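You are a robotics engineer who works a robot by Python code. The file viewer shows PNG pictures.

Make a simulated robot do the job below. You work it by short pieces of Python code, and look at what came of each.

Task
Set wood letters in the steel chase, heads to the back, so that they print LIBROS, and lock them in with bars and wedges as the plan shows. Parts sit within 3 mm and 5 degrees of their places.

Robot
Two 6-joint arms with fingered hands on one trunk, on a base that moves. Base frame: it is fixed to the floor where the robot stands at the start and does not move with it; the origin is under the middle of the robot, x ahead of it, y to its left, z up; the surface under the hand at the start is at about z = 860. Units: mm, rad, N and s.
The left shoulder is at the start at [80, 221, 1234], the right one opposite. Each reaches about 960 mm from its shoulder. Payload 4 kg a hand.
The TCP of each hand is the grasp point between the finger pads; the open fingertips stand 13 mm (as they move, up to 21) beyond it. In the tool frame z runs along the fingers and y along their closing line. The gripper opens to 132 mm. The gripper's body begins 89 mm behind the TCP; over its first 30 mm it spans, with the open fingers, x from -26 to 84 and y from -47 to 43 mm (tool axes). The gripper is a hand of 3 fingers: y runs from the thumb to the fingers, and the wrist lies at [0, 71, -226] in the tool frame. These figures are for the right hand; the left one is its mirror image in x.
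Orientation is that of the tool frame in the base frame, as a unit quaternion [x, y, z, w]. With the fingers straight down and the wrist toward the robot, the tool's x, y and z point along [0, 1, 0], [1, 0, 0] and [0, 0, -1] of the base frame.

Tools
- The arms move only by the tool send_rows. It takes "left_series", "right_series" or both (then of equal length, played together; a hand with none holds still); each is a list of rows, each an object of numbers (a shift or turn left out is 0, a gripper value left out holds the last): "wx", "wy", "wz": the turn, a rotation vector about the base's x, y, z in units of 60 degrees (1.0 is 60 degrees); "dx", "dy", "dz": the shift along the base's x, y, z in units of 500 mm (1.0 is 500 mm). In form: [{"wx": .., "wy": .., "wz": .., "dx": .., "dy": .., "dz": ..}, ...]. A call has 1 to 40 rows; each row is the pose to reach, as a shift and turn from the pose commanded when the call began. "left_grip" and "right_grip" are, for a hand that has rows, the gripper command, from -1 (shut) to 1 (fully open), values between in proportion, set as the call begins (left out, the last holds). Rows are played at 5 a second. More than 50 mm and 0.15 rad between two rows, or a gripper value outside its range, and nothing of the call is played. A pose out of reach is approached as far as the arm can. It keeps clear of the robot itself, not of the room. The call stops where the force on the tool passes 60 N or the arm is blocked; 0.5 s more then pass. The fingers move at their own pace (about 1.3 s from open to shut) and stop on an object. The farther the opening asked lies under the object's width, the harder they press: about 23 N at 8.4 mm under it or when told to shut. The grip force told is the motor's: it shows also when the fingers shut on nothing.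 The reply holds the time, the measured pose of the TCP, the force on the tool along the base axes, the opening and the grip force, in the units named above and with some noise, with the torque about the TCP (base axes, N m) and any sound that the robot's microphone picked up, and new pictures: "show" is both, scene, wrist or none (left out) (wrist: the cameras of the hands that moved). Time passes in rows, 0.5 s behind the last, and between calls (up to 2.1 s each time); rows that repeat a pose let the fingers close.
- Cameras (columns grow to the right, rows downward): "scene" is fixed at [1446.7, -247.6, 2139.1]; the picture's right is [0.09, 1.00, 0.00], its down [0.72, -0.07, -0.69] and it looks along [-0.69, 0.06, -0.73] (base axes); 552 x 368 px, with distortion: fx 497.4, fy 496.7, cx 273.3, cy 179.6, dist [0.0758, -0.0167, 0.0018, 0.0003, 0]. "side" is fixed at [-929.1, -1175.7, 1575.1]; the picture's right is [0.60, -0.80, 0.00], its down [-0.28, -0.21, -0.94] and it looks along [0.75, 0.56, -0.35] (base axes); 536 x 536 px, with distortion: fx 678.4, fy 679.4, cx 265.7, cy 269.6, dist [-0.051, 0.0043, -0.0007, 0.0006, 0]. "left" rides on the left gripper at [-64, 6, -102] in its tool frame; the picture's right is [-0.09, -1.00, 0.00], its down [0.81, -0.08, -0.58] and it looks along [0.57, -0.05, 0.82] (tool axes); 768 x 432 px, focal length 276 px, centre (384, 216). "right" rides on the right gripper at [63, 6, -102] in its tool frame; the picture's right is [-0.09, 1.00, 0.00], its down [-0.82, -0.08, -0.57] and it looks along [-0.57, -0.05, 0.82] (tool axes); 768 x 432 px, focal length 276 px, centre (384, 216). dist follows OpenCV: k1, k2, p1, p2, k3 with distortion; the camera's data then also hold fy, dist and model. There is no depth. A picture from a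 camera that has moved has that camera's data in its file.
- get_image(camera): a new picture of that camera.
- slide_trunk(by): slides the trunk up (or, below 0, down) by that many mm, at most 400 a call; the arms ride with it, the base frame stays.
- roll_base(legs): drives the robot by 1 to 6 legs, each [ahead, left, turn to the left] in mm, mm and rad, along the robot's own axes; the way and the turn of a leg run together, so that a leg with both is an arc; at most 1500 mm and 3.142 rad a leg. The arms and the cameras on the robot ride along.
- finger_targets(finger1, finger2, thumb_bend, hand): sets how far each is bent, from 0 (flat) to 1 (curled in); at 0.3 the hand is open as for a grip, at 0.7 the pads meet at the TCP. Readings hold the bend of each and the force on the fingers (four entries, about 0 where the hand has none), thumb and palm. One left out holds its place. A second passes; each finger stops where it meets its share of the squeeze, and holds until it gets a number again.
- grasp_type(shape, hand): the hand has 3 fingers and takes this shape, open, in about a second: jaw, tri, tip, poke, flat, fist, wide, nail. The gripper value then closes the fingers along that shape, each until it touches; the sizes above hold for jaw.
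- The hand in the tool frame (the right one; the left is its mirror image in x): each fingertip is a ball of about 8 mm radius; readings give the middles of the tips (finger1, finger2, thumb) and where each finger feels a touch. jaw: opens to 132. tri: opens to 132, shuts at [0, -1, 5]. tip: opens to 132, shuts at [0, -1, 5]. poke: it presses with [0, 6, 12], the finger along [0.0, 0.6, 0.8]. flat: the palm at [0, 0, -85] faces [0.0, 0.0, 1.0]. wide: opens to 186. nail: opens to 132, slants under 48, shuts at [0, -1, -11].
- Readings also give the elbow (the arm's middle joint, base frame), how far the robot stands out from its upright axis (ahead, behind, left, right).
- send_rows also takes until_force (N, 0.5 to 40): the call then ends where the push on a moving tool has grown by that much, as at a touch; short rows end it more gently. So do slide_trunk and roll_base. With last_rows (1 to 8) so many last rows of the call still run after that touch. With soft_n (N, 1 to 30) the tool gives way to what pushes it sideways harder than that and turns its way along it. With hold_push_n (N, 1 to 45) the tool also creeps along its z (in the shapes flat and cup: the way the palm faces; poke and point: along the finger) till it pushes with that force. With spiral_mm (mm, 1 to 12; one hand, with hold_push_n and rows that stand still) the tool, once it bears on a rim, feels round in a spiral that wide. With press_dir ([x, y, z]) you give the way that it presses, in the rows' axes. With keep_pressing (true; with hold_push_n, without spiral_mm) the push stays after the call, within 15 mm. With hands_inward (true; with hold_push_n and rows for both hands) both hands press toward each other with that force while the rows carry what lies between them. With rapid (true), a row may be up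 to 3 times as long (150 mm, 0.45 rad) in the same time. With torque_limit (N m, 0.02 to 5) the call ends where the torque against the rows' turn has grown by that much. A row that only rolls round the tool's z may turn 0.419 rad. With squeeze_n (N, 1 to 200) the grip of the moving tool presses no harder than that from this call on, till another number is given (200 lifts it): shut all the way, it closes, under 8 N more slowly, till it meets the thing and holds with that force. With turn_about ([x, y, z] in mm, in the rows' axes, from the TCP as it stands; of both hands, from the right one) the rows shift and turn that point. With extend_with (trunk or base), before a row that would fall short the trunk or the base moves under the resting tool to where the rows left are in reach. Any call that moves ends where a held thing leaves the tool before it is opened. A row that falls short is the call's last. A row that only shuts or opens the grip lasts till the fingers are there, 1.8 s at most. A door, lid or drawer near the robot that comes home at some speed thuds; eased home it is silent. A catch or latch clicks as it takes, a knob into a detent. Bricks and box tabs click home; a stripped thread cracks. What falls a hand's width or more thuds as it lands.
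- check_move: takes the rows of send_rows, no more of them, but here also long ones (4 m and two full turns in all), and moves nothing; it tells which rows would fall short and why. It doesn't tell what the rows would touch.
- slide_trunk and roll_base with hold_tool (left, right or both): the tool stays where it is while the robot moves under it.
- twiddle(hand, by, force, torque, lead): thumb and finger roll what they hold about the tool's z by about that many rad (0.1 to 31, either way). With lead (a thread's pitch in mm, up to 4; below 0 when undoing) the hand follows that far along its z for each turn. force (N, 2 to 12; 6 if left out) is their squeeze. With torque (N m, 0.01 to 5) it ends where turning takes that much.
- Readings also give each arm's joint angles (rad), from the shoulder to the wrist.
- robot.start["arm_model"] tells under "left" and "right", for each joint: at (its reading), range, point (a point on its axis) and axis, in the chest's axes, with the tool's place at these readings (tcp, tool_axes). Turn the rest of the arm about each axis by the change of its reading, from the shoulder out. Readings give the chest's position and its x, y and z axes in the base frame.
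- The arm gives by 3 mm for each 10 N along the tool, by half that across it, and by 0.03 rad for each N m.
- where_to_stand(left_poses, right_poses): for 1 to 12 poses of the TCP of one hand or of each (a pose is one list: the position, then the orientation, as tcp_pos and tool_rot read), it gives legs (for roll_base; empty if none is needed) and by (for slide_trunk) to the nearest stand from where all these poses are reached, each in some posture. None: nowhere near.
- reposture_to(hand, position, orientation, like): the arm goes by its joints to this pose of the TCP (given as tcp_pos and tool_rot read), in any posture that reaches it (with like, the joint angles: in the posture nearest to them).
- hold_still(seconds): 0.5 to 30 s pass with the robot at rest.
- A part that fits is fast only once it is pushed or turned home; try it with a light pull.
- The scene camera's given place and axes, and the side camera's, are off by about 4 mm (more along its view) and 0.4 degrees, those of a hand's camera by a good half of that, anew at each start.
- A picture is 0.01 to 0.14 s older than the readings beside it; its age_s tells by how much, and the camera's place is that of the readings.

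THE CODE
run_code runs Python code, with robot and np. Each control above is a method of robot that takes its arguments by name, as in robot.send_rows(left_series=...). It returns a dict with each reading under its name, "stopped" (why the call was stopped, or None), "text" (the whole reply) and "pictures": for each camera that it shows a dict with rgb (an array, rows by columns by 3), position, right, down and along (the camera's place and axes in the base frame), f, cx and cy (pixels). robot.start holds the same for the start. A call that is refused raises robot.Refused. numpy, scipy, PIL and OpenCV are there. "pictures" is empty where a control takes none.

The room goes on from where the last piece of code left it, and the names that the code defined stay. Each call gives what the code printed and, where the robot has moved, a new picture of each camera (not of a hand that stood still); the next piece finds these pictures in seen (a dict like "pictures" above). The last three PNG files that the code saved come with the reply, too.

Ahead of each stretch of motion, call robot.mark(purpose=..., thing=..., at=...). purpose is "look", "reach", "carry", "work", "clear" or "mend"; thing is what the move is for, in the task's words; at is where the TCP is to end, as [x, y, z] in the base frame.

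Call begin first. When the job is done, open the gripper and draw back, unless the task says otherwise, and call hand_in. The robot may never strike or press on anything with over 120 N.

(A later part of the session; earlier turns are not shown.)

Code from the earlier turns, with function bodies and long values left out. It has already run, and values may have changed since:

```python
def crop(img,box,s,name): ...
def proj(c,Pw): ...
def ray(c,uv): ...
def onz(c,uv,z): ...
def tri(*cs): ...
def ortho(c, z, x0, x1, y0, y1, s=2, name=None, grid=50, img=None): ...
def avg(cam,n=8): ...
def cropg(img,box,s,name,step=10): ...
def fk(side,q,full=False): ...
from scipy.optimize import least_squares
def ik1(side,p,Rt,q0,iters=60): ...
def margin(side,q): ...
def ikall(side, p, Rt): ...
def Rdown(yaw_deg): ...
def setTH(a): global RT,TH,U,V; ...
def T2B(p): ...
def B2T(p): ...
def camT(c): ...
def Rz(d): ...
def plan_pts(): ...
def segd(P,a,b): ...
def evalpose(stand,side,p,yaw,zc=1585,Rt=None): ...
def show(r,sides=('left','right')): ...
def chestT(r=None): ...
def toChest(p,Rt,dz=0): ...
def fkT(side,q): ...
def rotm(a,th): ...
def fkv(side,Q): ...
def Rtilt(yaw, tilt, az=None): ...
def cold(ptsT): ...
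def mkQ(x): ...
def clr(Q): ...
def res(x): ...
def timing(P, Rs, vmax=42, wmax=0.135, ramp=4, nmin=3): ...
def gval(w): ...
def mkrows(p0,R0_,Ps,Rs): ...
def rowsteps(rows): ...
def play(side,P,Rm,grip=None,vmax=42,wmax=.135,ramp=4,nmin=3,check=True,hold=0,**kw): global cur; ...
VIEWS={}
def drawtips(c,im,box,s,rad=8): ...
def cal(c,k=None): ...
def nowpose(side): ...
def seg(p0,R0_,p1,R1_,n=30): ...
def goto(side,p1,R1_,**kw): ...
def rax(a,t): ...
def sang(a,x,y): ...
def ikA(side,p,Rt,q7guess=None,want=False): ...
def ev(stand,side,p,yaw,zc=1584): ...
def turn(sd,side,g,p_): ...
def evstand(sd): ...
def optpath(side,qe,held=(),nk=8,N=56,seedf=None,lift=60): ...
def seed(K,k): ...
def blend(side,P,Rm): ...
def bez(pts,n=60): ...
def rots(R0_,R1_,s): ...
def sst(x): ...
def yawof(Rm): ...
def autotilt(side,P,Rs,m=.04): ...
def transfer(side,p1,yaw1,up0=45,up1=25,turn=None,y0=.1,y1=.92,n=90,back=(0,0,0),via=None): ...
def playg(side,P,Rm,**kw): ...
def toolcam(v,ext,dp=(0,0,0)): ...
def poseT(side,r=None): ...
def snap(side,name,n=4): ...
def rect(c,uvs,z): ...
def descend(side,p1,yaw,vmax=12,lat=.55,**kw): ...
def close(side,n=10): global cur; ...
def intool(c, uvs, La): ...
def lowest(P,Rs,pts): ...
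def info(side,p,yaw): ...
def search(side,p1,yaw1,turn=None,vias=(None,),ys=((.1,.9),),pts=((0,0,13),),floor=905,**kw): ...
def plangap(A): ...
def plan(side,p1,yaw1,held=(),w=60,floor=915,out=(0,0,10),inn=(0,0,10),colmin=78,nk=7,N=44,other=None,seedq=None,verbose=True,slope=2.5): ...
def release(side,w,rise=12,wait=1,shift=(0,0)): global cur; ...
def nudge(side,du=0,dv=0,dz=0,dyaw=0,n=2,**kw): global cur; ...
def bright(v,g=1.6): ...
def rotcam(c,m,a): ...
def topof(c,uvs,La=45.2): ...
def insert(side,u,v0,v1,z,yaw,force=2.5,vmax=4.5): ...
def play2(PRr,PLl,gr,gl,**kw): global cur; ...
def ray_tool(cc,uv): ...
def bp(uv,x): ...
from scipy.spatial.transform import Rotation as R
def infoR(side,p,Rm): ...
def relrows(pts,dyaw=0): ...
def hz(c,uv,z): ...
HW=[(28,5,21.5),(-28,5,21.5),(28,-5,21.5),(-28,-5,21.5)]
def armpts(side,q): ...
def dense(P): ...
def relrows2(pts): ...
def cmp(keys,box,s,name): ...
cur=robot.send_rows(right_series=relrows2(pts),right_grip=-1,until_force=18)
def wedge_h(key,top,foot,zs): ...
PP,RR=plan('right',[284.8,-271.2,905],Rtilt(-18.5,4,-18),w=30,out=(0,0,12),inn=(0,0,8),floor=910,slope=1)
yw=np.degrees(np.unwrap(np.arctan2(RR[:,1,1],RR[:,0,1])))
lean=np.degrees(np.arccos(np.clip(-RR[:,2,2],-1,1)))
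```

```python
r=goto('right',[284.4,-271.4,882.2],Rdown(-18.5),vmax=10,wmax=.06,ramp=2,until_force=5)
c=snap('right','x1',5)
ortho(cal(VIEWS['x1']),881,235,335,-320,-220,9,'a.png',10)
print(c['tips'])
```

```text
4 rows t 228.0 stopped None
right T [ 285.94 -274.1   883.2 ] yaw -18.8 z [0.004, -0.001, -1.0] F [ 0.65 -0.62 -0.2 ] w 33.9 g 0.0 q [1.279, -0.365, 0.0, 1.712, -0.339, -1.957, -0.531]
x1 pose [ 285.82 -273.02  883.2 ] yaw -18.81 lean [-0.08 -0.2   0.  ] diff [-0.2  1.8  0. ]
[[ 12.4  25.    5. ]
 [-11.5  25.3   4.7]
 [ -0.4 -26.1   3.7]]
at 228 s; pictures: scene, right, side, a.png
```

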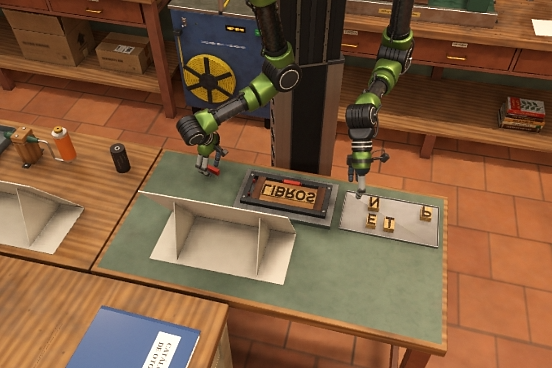

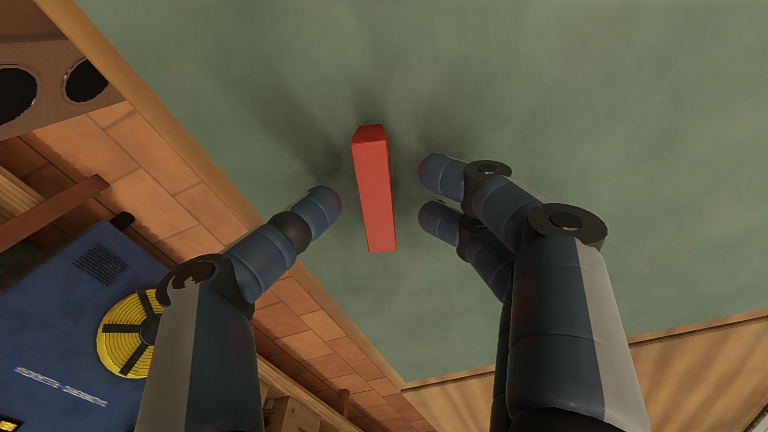

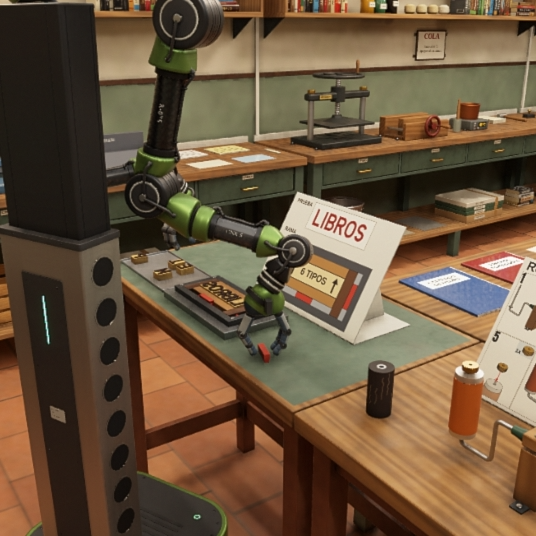

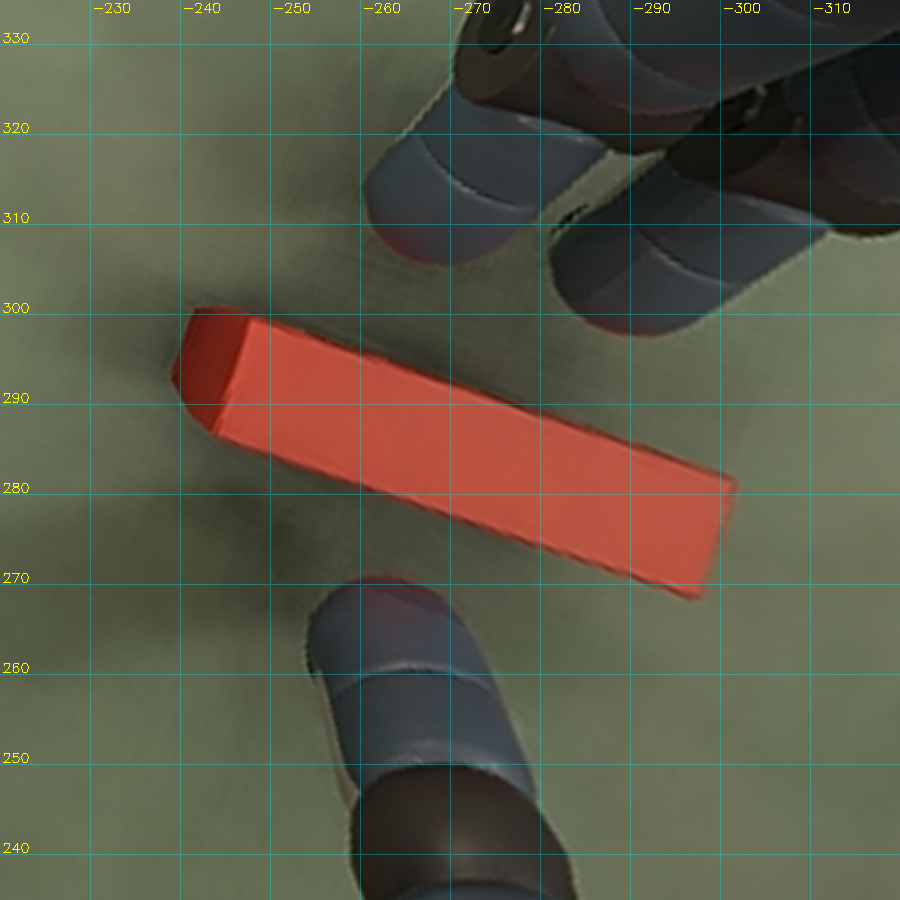

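```python
r=close('right',10)
c=snap('right','x2',4)
PP,RR=plan('right',[347.3,-99.3,923],90.0,held=HW,w=15,out=(0,0,12),inn=(0,0,6),floor=908,slope=0.8)
yw=np.degrees(np.unwrap(np.arctan2(RR[:,1,1],RR[:,0,1]))); lean=np.degrees(np.arccos(np.clip(-RR[:,2,2],-1,1)))
low=np.array([min((p+Rm@np.array(h))[2] for h in HW) for p,Rm in zip(PP,RR)])
print(np.round(np.c_[PP,yw,lean,low][::8],0))
ok=play('right',PP,RR,vmax=38,check='only')
```

```text
t 229.7 stopped None
right T [ 285.79 -274.26  883.  ] yaw -18.8 z [0.004, -0.001, -1.0] F [ 0.01 -0.32 -0.6 ] w 11.5 g 9.8 q [1.281, -0.365, 0.0, 1.712, -0.339, -1.957, -0.532]
[4.6, 4.5, 0.0, 0.0, 9.3, 0.0] [[12.5, 7.5, 3.9], [-11.1, 6.7, 5.2], [0.3, -6.7, 5.0]] [[12.0, 12.8, 5.3], [-12.0, 13.7, 5.3], [-0.2, -12.8, 2.7]]
x2 pose [ 285.73 -273.11  883.05] yaw -18.81 lean [-0.08 -0.22  0.  ] diff [-0.09  1.92  0.09]
rows 18 len 286 rot 111 margins [0.6  0.63 0.62 2.28 0.02 1.99] col 78 plan 85 under floor 1.1 lean 6 top 932
[[286.0, -273.0, 883.0], [298.0, -272.0, 911.0], [324.0, -269.0, 929.0], [352.0, -260.0, 930.0], [377.0, -233.0, 930.0], [390.0, -195.0, 930.0], [384.0, -155.0, 931.0], [365.0, -122.0, 931.0], [347.0, -99.0, 923.0]]
[[ 286. -273.  883.  -19.    0.  862.]
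 [ 287. -273.  896.  -18.    1.  875.]
 [ 296. -272.  908.  -13.    3.  886.]
 [ 305. -271.  919.   -8.    5.  896.]
 [ 316. -270.  926.   -3.    6.  903.]
 [ 328. -268.  930.    2.    5.  907.]
 [ 341. -265.  931.    8.    5.  908.]
 [ 354. -259.  930.   14.    4.  908.]
 [ 365. -249.  930.   21.    3.  908.]
 [ 375. -237.  930.   27.    2.  908.]
 [ 383. -222.  930.   34.    1.  908.]
 [ 389. -206.  930.   41.    0.  908.]
 [ 391. -188.  930.   47.    1.  908.]
 [ 389. -170.  930.   54.    1.  909.]
 [ 383. -153.  931.   60.    1.  909.]
 [ 375. -138.  932.   67.    1.  910.]
 [ 367. -125.  931.   74.    1.  910.]
 [ 358. -113.  930.   81.    1.  909.]
 [ 350. -102.  929.   88.    0.  908.]]
ok 19 (np.float64(19.57940939941077), np.float64(0.12688097045860672))
at 230 s; pictures: scene, right, side
```

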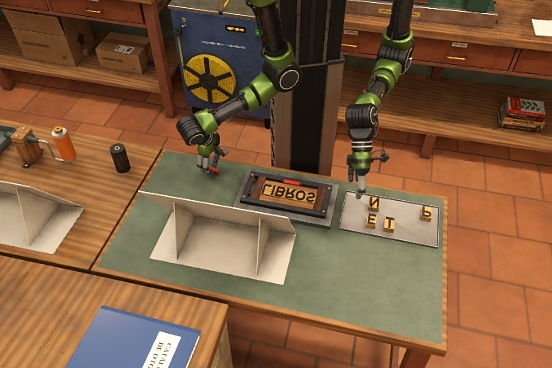

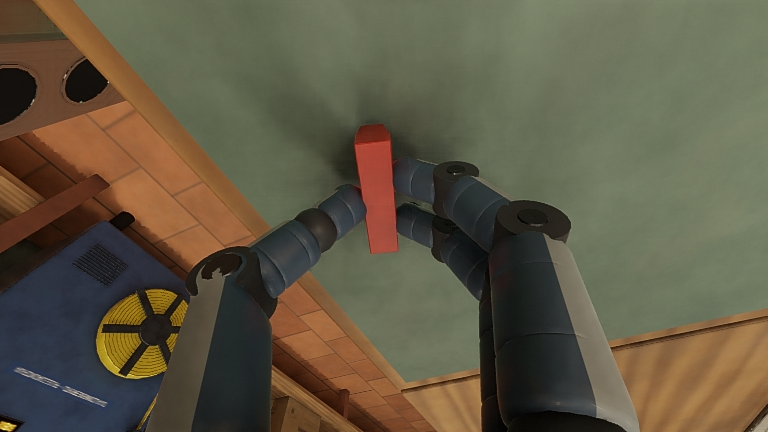

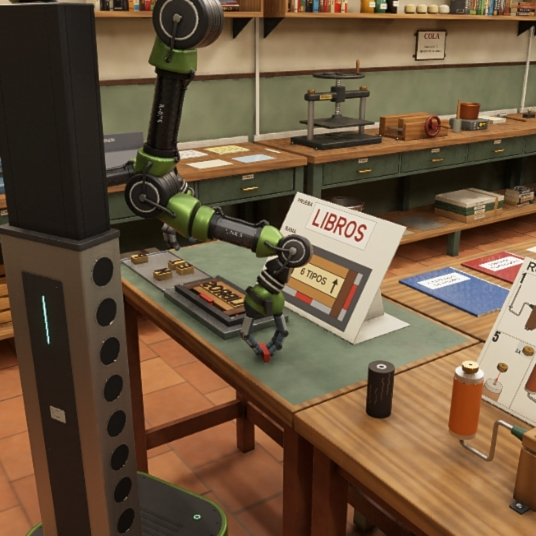

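```python
robot.mark(purpose="carry", thing="right wedge", at=T2B([347.3,-100,910]).tolist())
r=play('right',PP,RR,vmax=38)
c=snap('right','x3',6)
cc=cal(VIEWS['x3'])
ztop=c['tcp'][2]-0.8; print(ztop, c['tips'], cur['right_finger forces'])
ortho(cc,ztop,295,400,-135,-65,10,'a.png',10)
ortho(cc,897,295,400,-135,-65,10,'b.png',10)
ortho(cc,ztop-20.5,295,400,-135,-65,10,'c.png',10)
```

```text
19 rows t 233.9 stopped None
right T [ 348.23 -100.75  923.5 ] yaw 90.3 z [0.002, 0.0, -1.0] F [ 0.31 -1.16  0.6 ] w 11.3 g 10.2 q [-0.141, -0.52, 0.0, 1.929, -0.581, -1.798, -1.004]
x3 pose [348.18 -99.48 922.28] yaw 90.30 lean [ 0.1  -0.09  0.  ] diff [-0.09  2.13 -2.03]
921.4826887997131 [[ 12.   12.8   5.3]
 [-12.   13.7   5.3]
 [ -0.2 -12.8   2.7]] [4.3, 4.5, 0.0, 0.0, 8.8, 0.0]
at 234 s; pictures: scene, right, side, a.png, b.png, c.png
```

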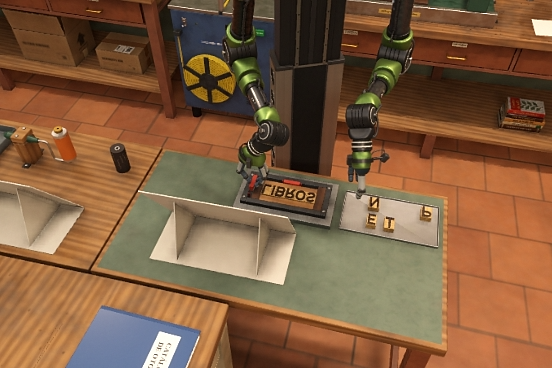

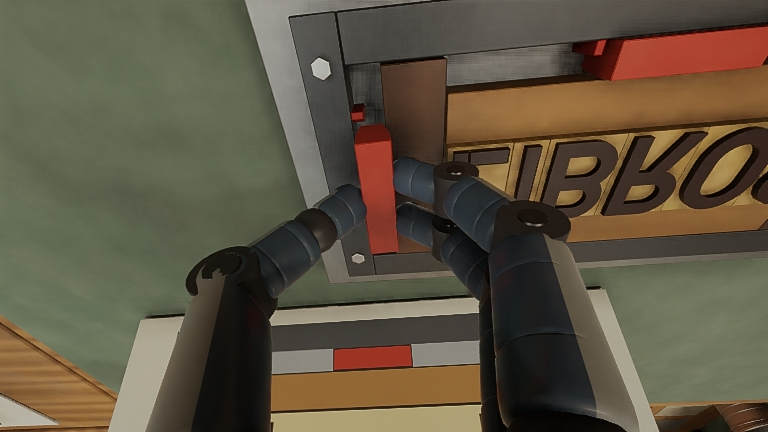

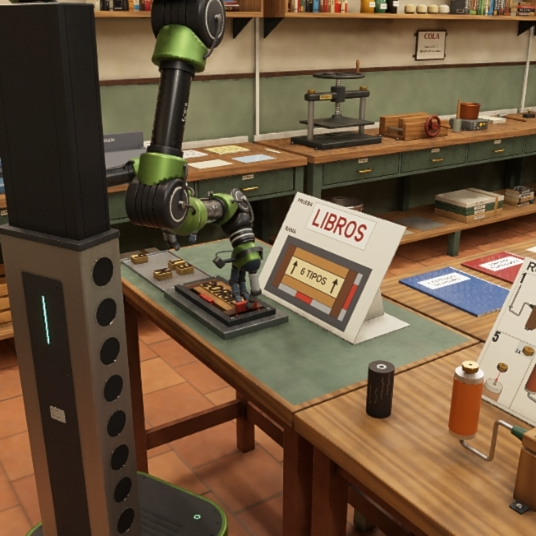

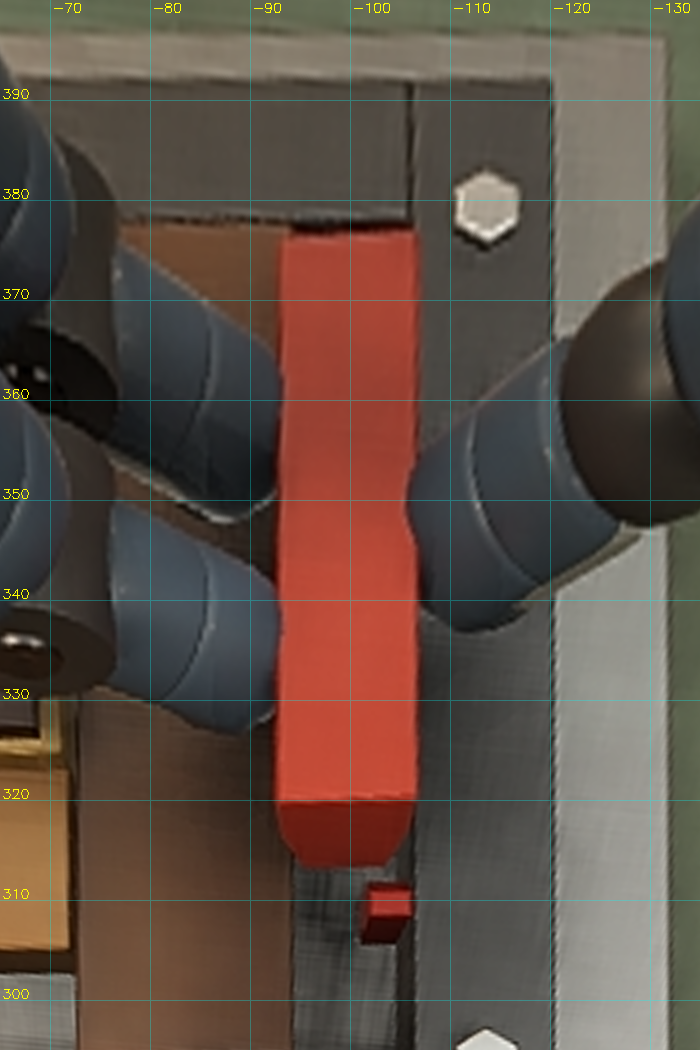

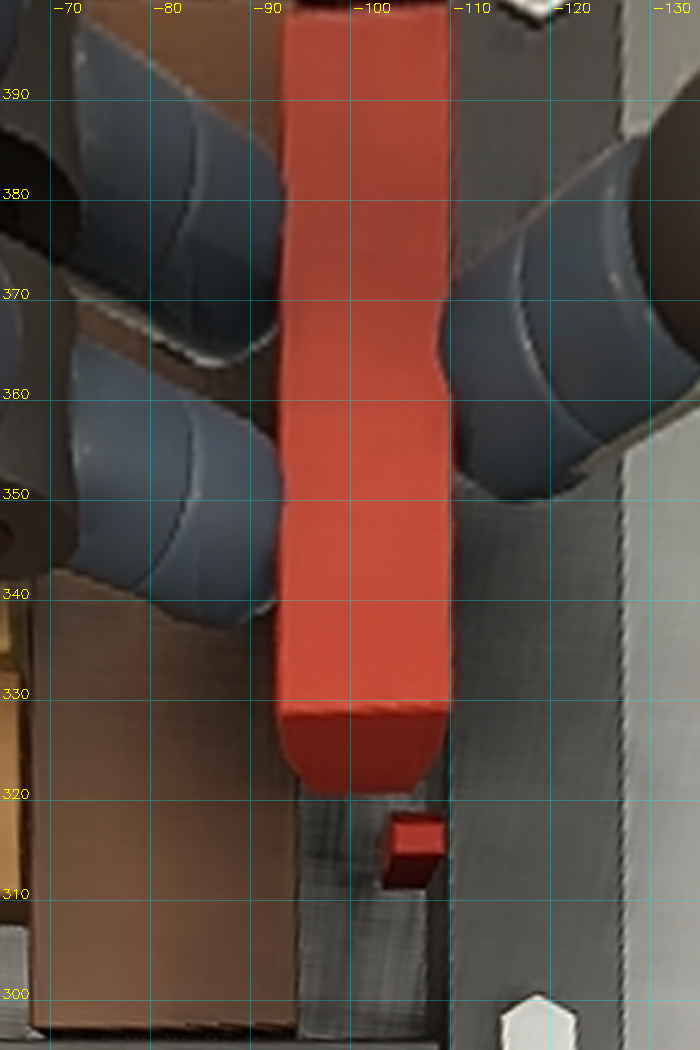

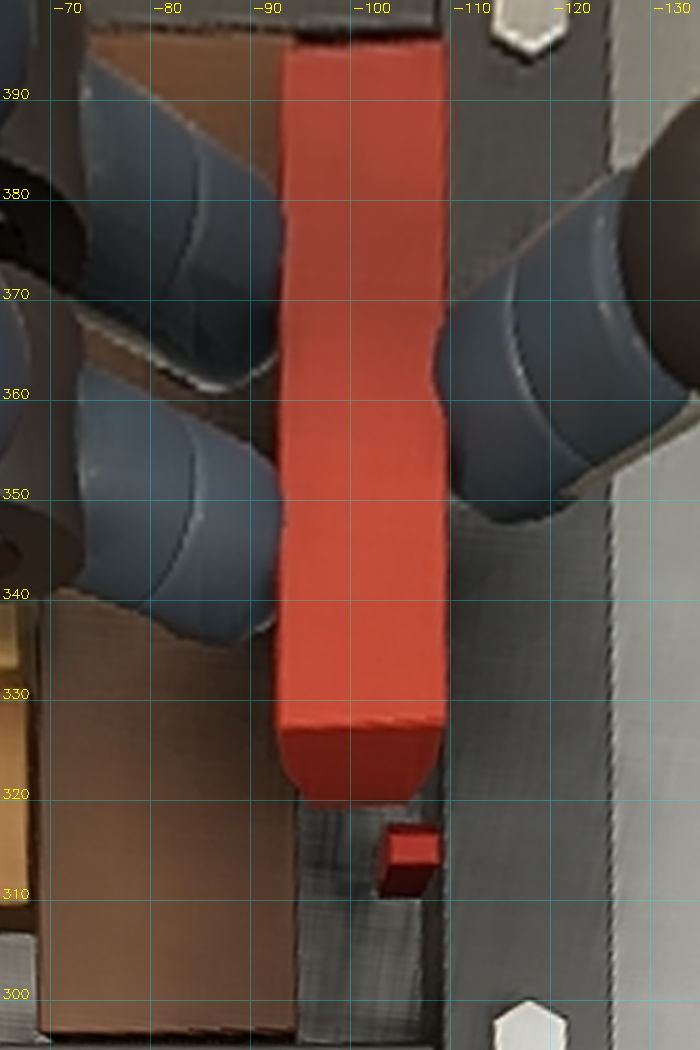

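```python
rows=relrows2([(0.3,-1.5,-0.6),(0.4,-2.3,-2.0),(0.4,-2.3,-4.5),(0.4,-2.3,-7.5),(0.4,-2.3,-10.5),(0.4,-2.3,-12.8),(0.4,-2.3,-14.3)])
cur=robot.send_rows(right_series=rows,until_force=4.5); show(cur,('right',))
print([l for l in cur['text'].split('\n') if 'heard' in l])
c=snap('right','x4',6)
cc=cal(VIEWS['x4'])
ztop=c['tcp'][2]-0.8; print(ztop, c['tips'], cur['right_finger forces'], cur.get('right_touch'))
ortho(cc,ztop,295,400,-135,-65,10,'a.png',10)
ortho(cc,897,295,400,-135,-65,10,'b.png',10)
```

```text
t 235.9 stopped stopped in row 7 (right hand): the force on the tool changed by as much as was asked; the commanded pose now lies on the row's line, as far along as the tool got
right T [ 347.84 -100.26  911.6 ] yaw 90.3 z [0.002, 0.0, -1.0] F [0.94 0.34 1.5 ] w 11.0 g 10.3 q [-0.127, -0.513, 0.0, 1.894, -0.583, -1.768, -1.0]
[]
x4 pose [348.52 -99.93 911.19] yaw 90.29 lean [ 0.08 -0.11  0.  ] diff [ 1.14  0.55 -0.69]
910.385954405393 [[ 12.   12.8   5.3]
 [-12.   13.7   5.3]
 [  0.4 -12.7   3.8]] [4.4, 4.6, 0.0, 0.1, 9.1, 0.0] [[12.5, 6.8, 3.7], [-12.3, 7.2, 5.4], [-0.4, -7.0, 4.1]]
at 236 s; pictures: scene, right, side, a.png, b.png
```

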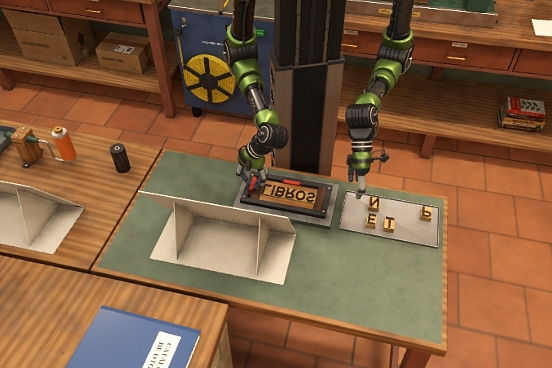

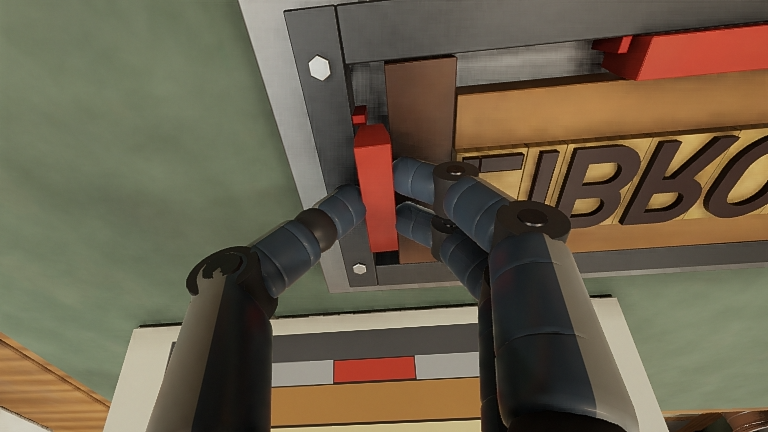

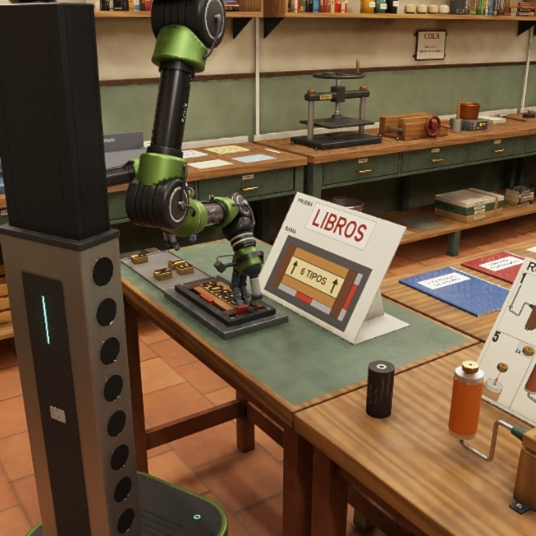

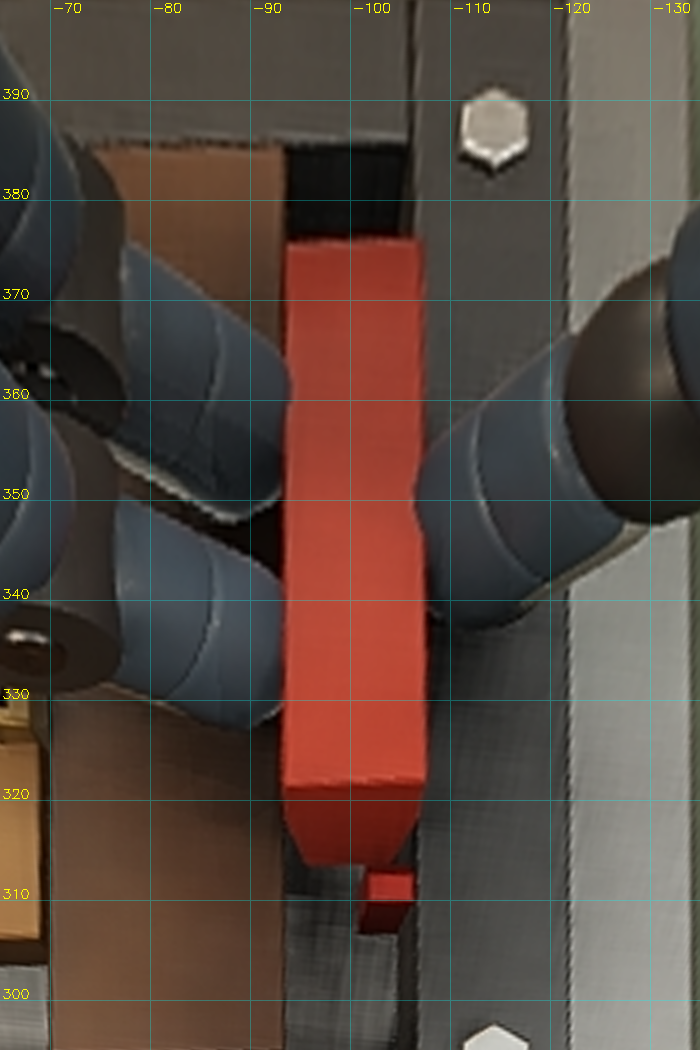

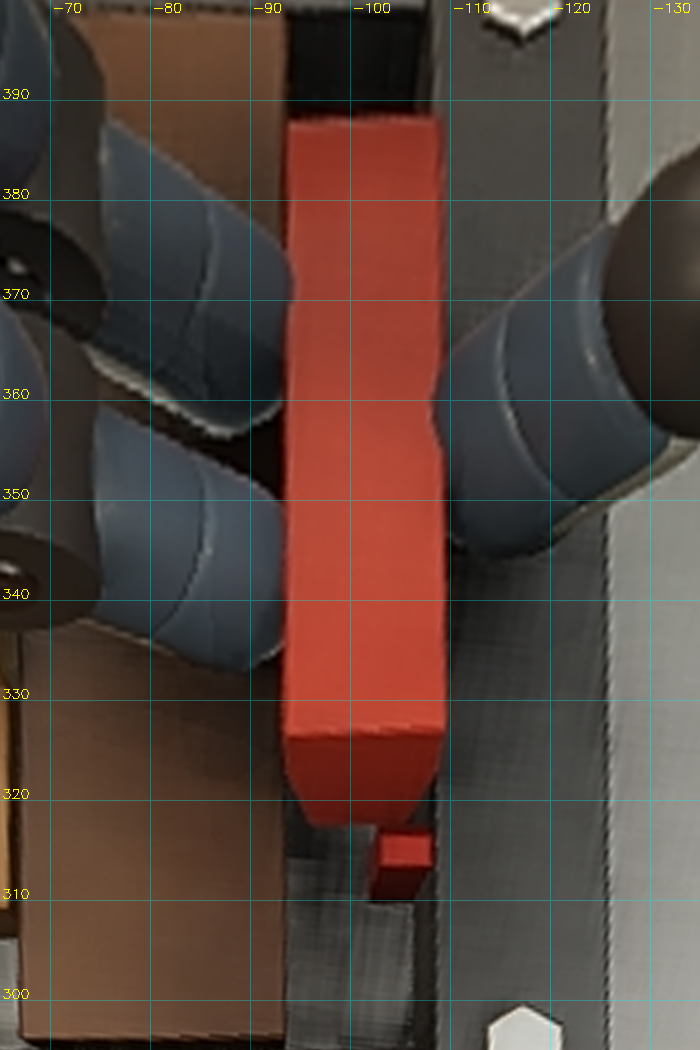

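```python
rows=relrows2([(0.7,-0.4,0.3),(1.2,-0.6,-0.6),(1.2,-0.6,-1.8),(1.0,-0.6,-3.0)])
cur=robot.send_rows(right_series=rows,until_force=4.5); show(cur,('right',))
print([l for l in cur['text'].split('\n') if 'heard' in l])
c=snap('right','x5',6)
cc=cal(VIEWS['x5'])
ztop=c['tcp'][2]-0.8; print(ztop, c['tips'], cur['right_finger forces'], cur.get('right_touch'))
cmp(('x3','x4','x5'),(340,90,400,270),6,'a.png')
```

```text
t 236.9 stopped None
right T [ 349.9  -101.85  910.4 ] yaw 90.3 z [0.002, 0.0, -1.0] F [2.76 0.89 5.2 ] w 10.9 g 9.8 q [-0.12, -0.511, 0.0, 1.888, -0.585, -1.759, -1.002]
[]
x5 pose [ 349.27 -101.69  910.7 ] yaw 90.25 lean [ 0.11 -0.05  0.  ] diff [-1.05  0.27  0.5 ]
909.9005372775778 [[ 12.   12.8   5.3]
 [-12.4  11.8   4.5]
 [  0.4 -12.7   3.8]] [4.5, 7.6, 0.0, 0.0, 9.5, 0.1] [[11.7, 7.0, 3.8], [-11.2, 8.1, 7.6], [0.4, -7.2, 4.4]]
at 237 s; pictures: scene, side, a.png
```

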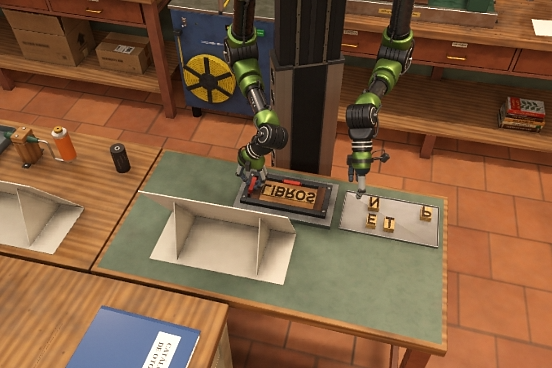

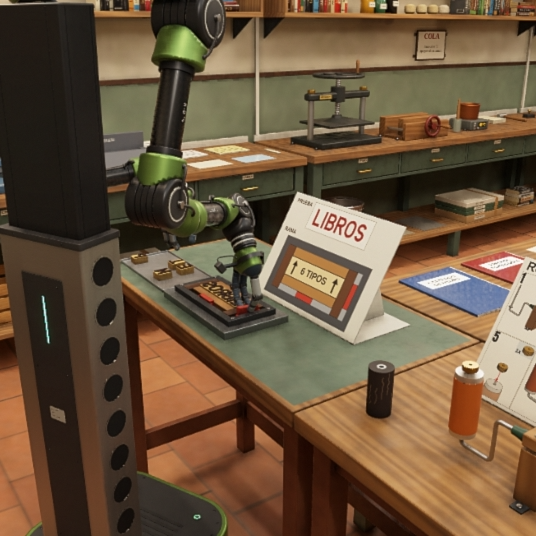

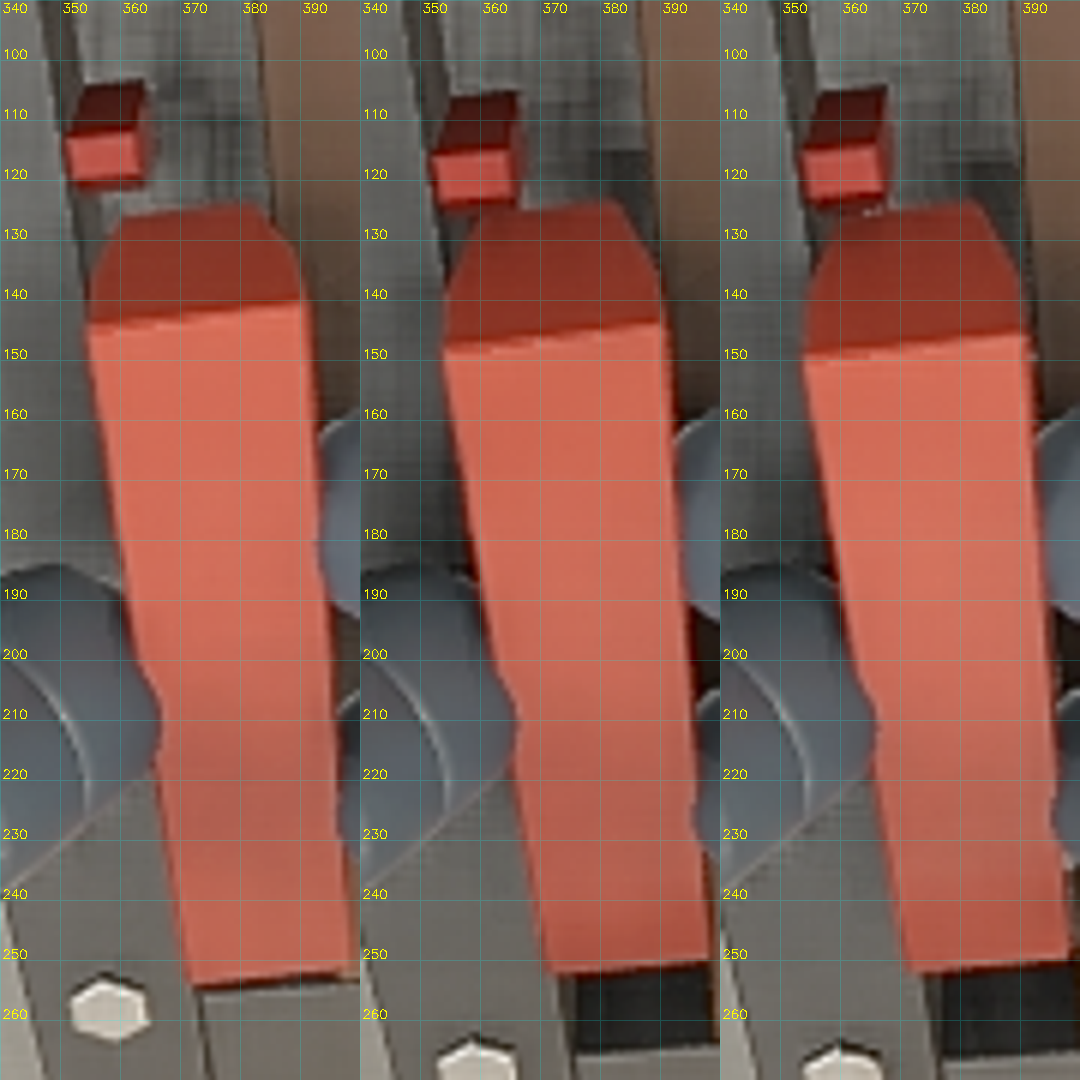

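```python
def px(x,y,k): return (340+(x-360*k)/6-0.5, 90+y/6-0.5)
obs={'x3':[px(86,325,0),px(307,301,0),px(190,986,0),px(352,971,0),px(122,217,0),px(252,201,0)],
     'x4':[px(443,345,1),px(667,321,1),px(549,973,1),px(709,960,1),px(482,217,1),px(614,201,1)],
     'x5':[px(803,356,2),px(1030,331,2),px(908,972,2),px(1069,959,2),px(838,217,2),px(973,200,2)]}
Lw,Ww,Fw,Hw=56.2,13.8,9.7,20.5
M=np.array([[-Lw/2,-Ww/2,0],[-Lw/2,Ww/2,0],[Lw/2,-Ww/2,0],[Lw/2,Ww/2,0],[-Lw/2,-Fw/2,-Hw],[-Lw/2,Fw/2,-Hw]])
def pj(cc,P):
    d=P-np.array(cc['position']); z=d@np.array(cc['along'])
    return np.c_[cc['cx']+cc['f']*(d@np.array(cc['right']))/z, cc['cy']+cc['f']*(d@np.array(cc['down']))/z]
for k,o in obs.items():
    cc=cal(VIEWS[k]); t=VIEWS[k]['tcp']
    f=lambda x:(pj(cc,R.from_rotvec(np.radians(x[3:])).apply(M)+x[:3])-np.array(o)).ravel()
    s=least_squares(f,np.r_[t,0,0,0]); x=s.x
    Rm=R.from_rotvec(np.radians(x[3:]))
    print(k,'top centre',np.round(x[:3],1),'rel',np.round(x[:3]-t,1),'rot',np.round(x[3:],1),'rms',np.round(np.sqrt(np.mean(s.fun**2)),2),'foot front',np.round(Rm.apply([-Lw/2,0,-Hw])+x[:3],1),'back',np.round(Rm.apply([Lw/2,0,-Hw])+x[:3],1))
ortho(cal(VIEWS['x5']),897,290,340,-125,-80,18,'b.png',5,img=np.clip(255*(np.clip(VIEWS['x5']['rgb'],0,255)/255.)**0.7,0,255).astype(np.uint8))
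```

```text
x3 top centre [346.8 -99.7 923.4] rel [-1.3 -0.3  1.1] rot [-3.7  0.6 -0.3] rms 0.3 foot front [ 318.5 -100.9  903.2] back [ 374.7 -101.2  902.6]
x4 top centre [ 348.  -100.4  911.7] rel [-0.5 -0.5  0.5] rot [-2.8  4.  -0.3] rms 0.27 foot front [ 318.5 -101.2  893.2] back [ 374.6 -101.6  889.3]
x5 top centre [ 348.7 -102.1  912.1] rel [-0.6 -0.4  1.4] rot [-3.3  5.8 -0.4] rms 0.26 foot front [ 318.7 -103.   894.5] back [ 374.6 -103.6  888.9]
at 237 s; pictures: b.png
```

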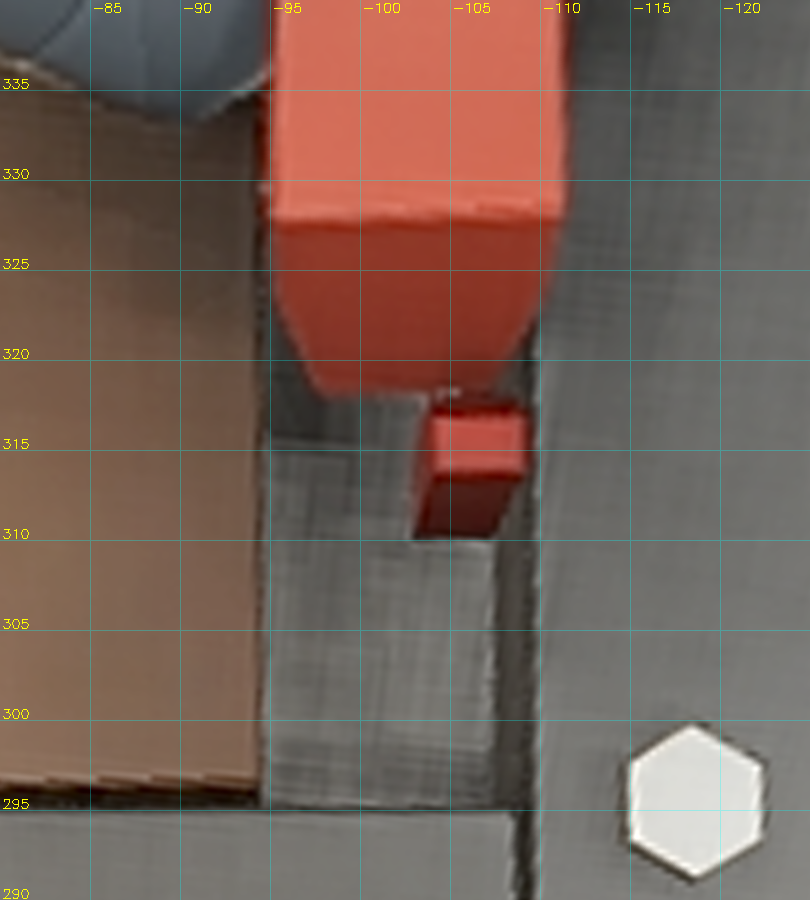

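```python
rows=relrows2([(0,0,2.2,0,-0.5,0),(-0.1,0,3.6,0,-2.5,0),(-0.3,0,3.8,0,-5,0),(-0.3,0,2.8,0,-5,0),(-0.3,0,1.6,0,-5,0)])
cur=robot.send_rows(right_series=rows,until_force=5); show(cur,('right',))
print([l for l in cur['text'].split('\n') if 'heard' in l])
c=snap('right','x6',6)
print(c['tips'], cur['right_finger forces'], cur.get('right_touch'))
cmp(('x3','x5','x6'),(340,90,400,270),6,'a.png')
ortho(cal(VIEWS['x6']),897,290,340,-125,-80,18,'b.png',5,img=np.clip(255*(np.clip(VIEWS['x6']['rgb'],0,255)/255.)**0.7,0,255).astype(np.uint8))
```

```text
t 238.2 stopped None
right T [ 347.61 -101.08  911.1 ] yaw 90.3 z [0.084, 0.005, -0.996] F [-0.31 -0.32  4.1 ] w 11.0 g 9.8 q [-0.187, -0.553, 0.0, 1.909, -0.597, -1.724, -0.89]
[]
x6 pose [ 348.12 -101.16  911.34] yaw 90.30 lean [ 0.22 -4.84  0.  ] diff [ 0.85 -0.13  0.4 ]
[[ 12.   12.8   5.3]
 [-12.4  11.8   4.5]
 [ -0.1 -14.2   4.4]] [9.0, 4.8, 0.0, 0.1, 9.7, 0.0] [[14.2, 9.1, 8.6], [-10.7, 7.0, 4.8], [-0.3, -7.2, 3.9]]
at 238 s; pictures: scene, right, side, a.png, b.png
```

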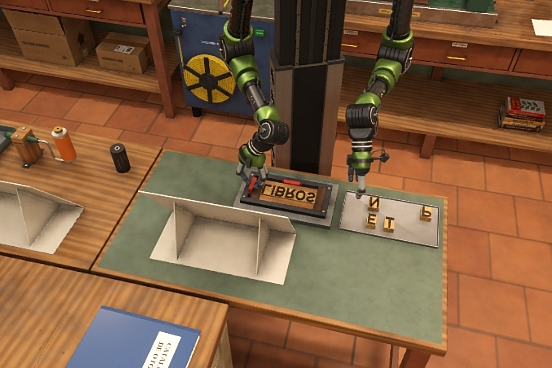

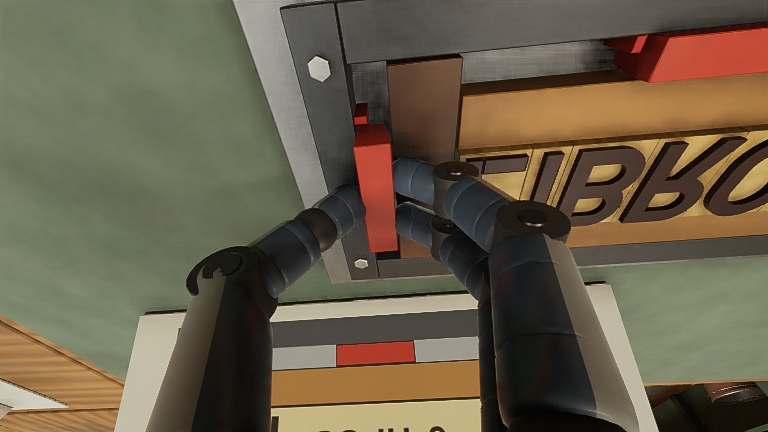

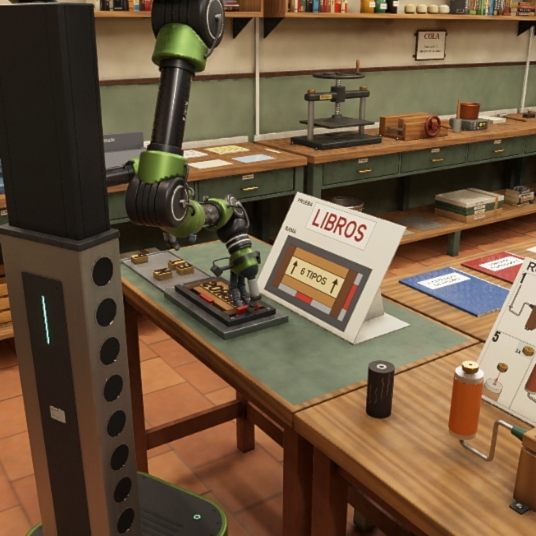

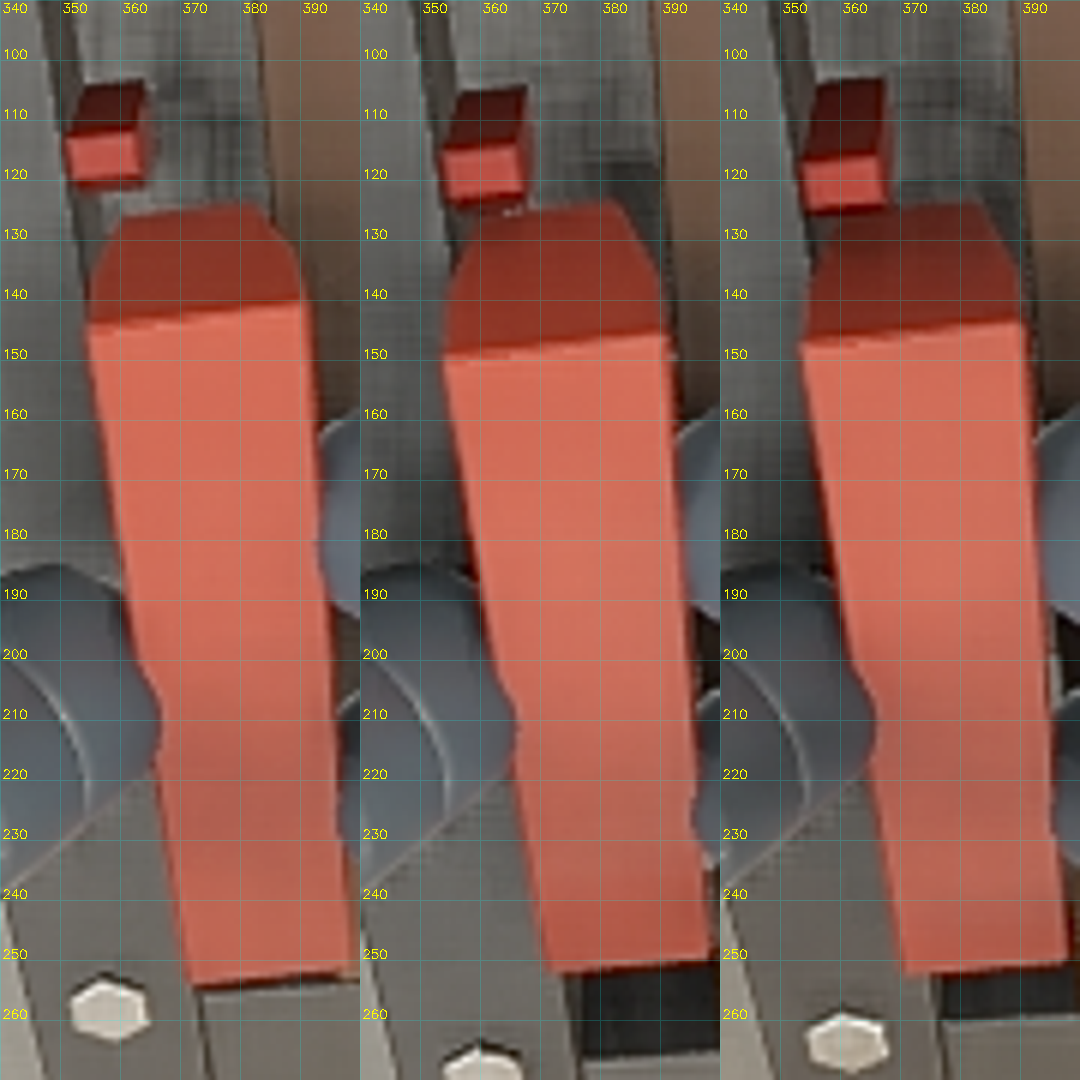

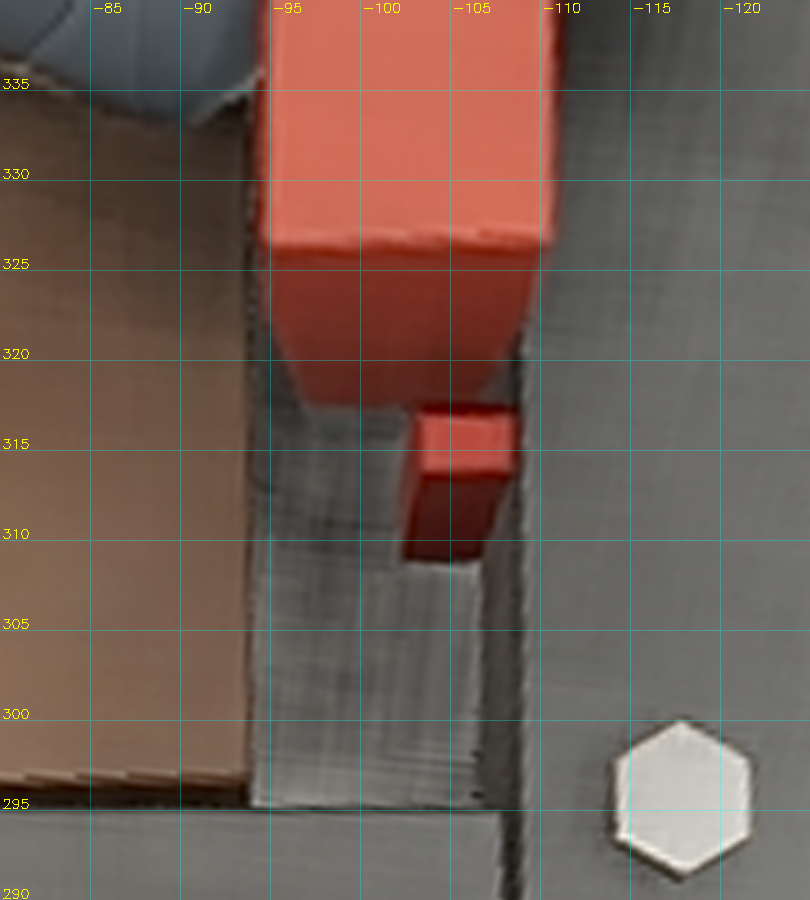

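```python
robot.mark(purpose="work", thing="right wedge", at=T2B([348,-101,926]).tolist())
rows=relrows2([(0,0,1.0,0,0,0),(0,0,1.3,0,0,0),(0,0,7,0,1.5,0),(0,0,13,0,3.8,0),(0,0,15.5,0,4.9,0)])
cur=robot.send_rows(right_series=rows,right_grip=gval(21)); show(cur,('right',))
print([l for l in cur['text'].split('\n') if 'heard' in l])
c=snap('right','x7',6)
cmp(('x6','x7'),(340,90,400,270),6,'a.png')
ortho(cal(VIEWS['x7']),905,295,400,-135,-65,10,'b.png',10)
```

```text
t 239.5 stopped None
right T [ 347.68 -102.76  924.8 ] yaw 90.2 z [0.004, -0.001, -1.0] F [0.56 0.52 0.3 ] w 20.8 g 0.0 q [-0.126, -0.529, 0.0, 1.944, -0.59, -1.794, -1.019]
[]
x7 pose [ 347.45 -102.58  925.51] yaw 90.23 lean [ 0.01 -0.2   0.  ] diff [-0.38  0.3   1.19]
at 239 s; pictures: scene, right, side, a.png, b.png
```

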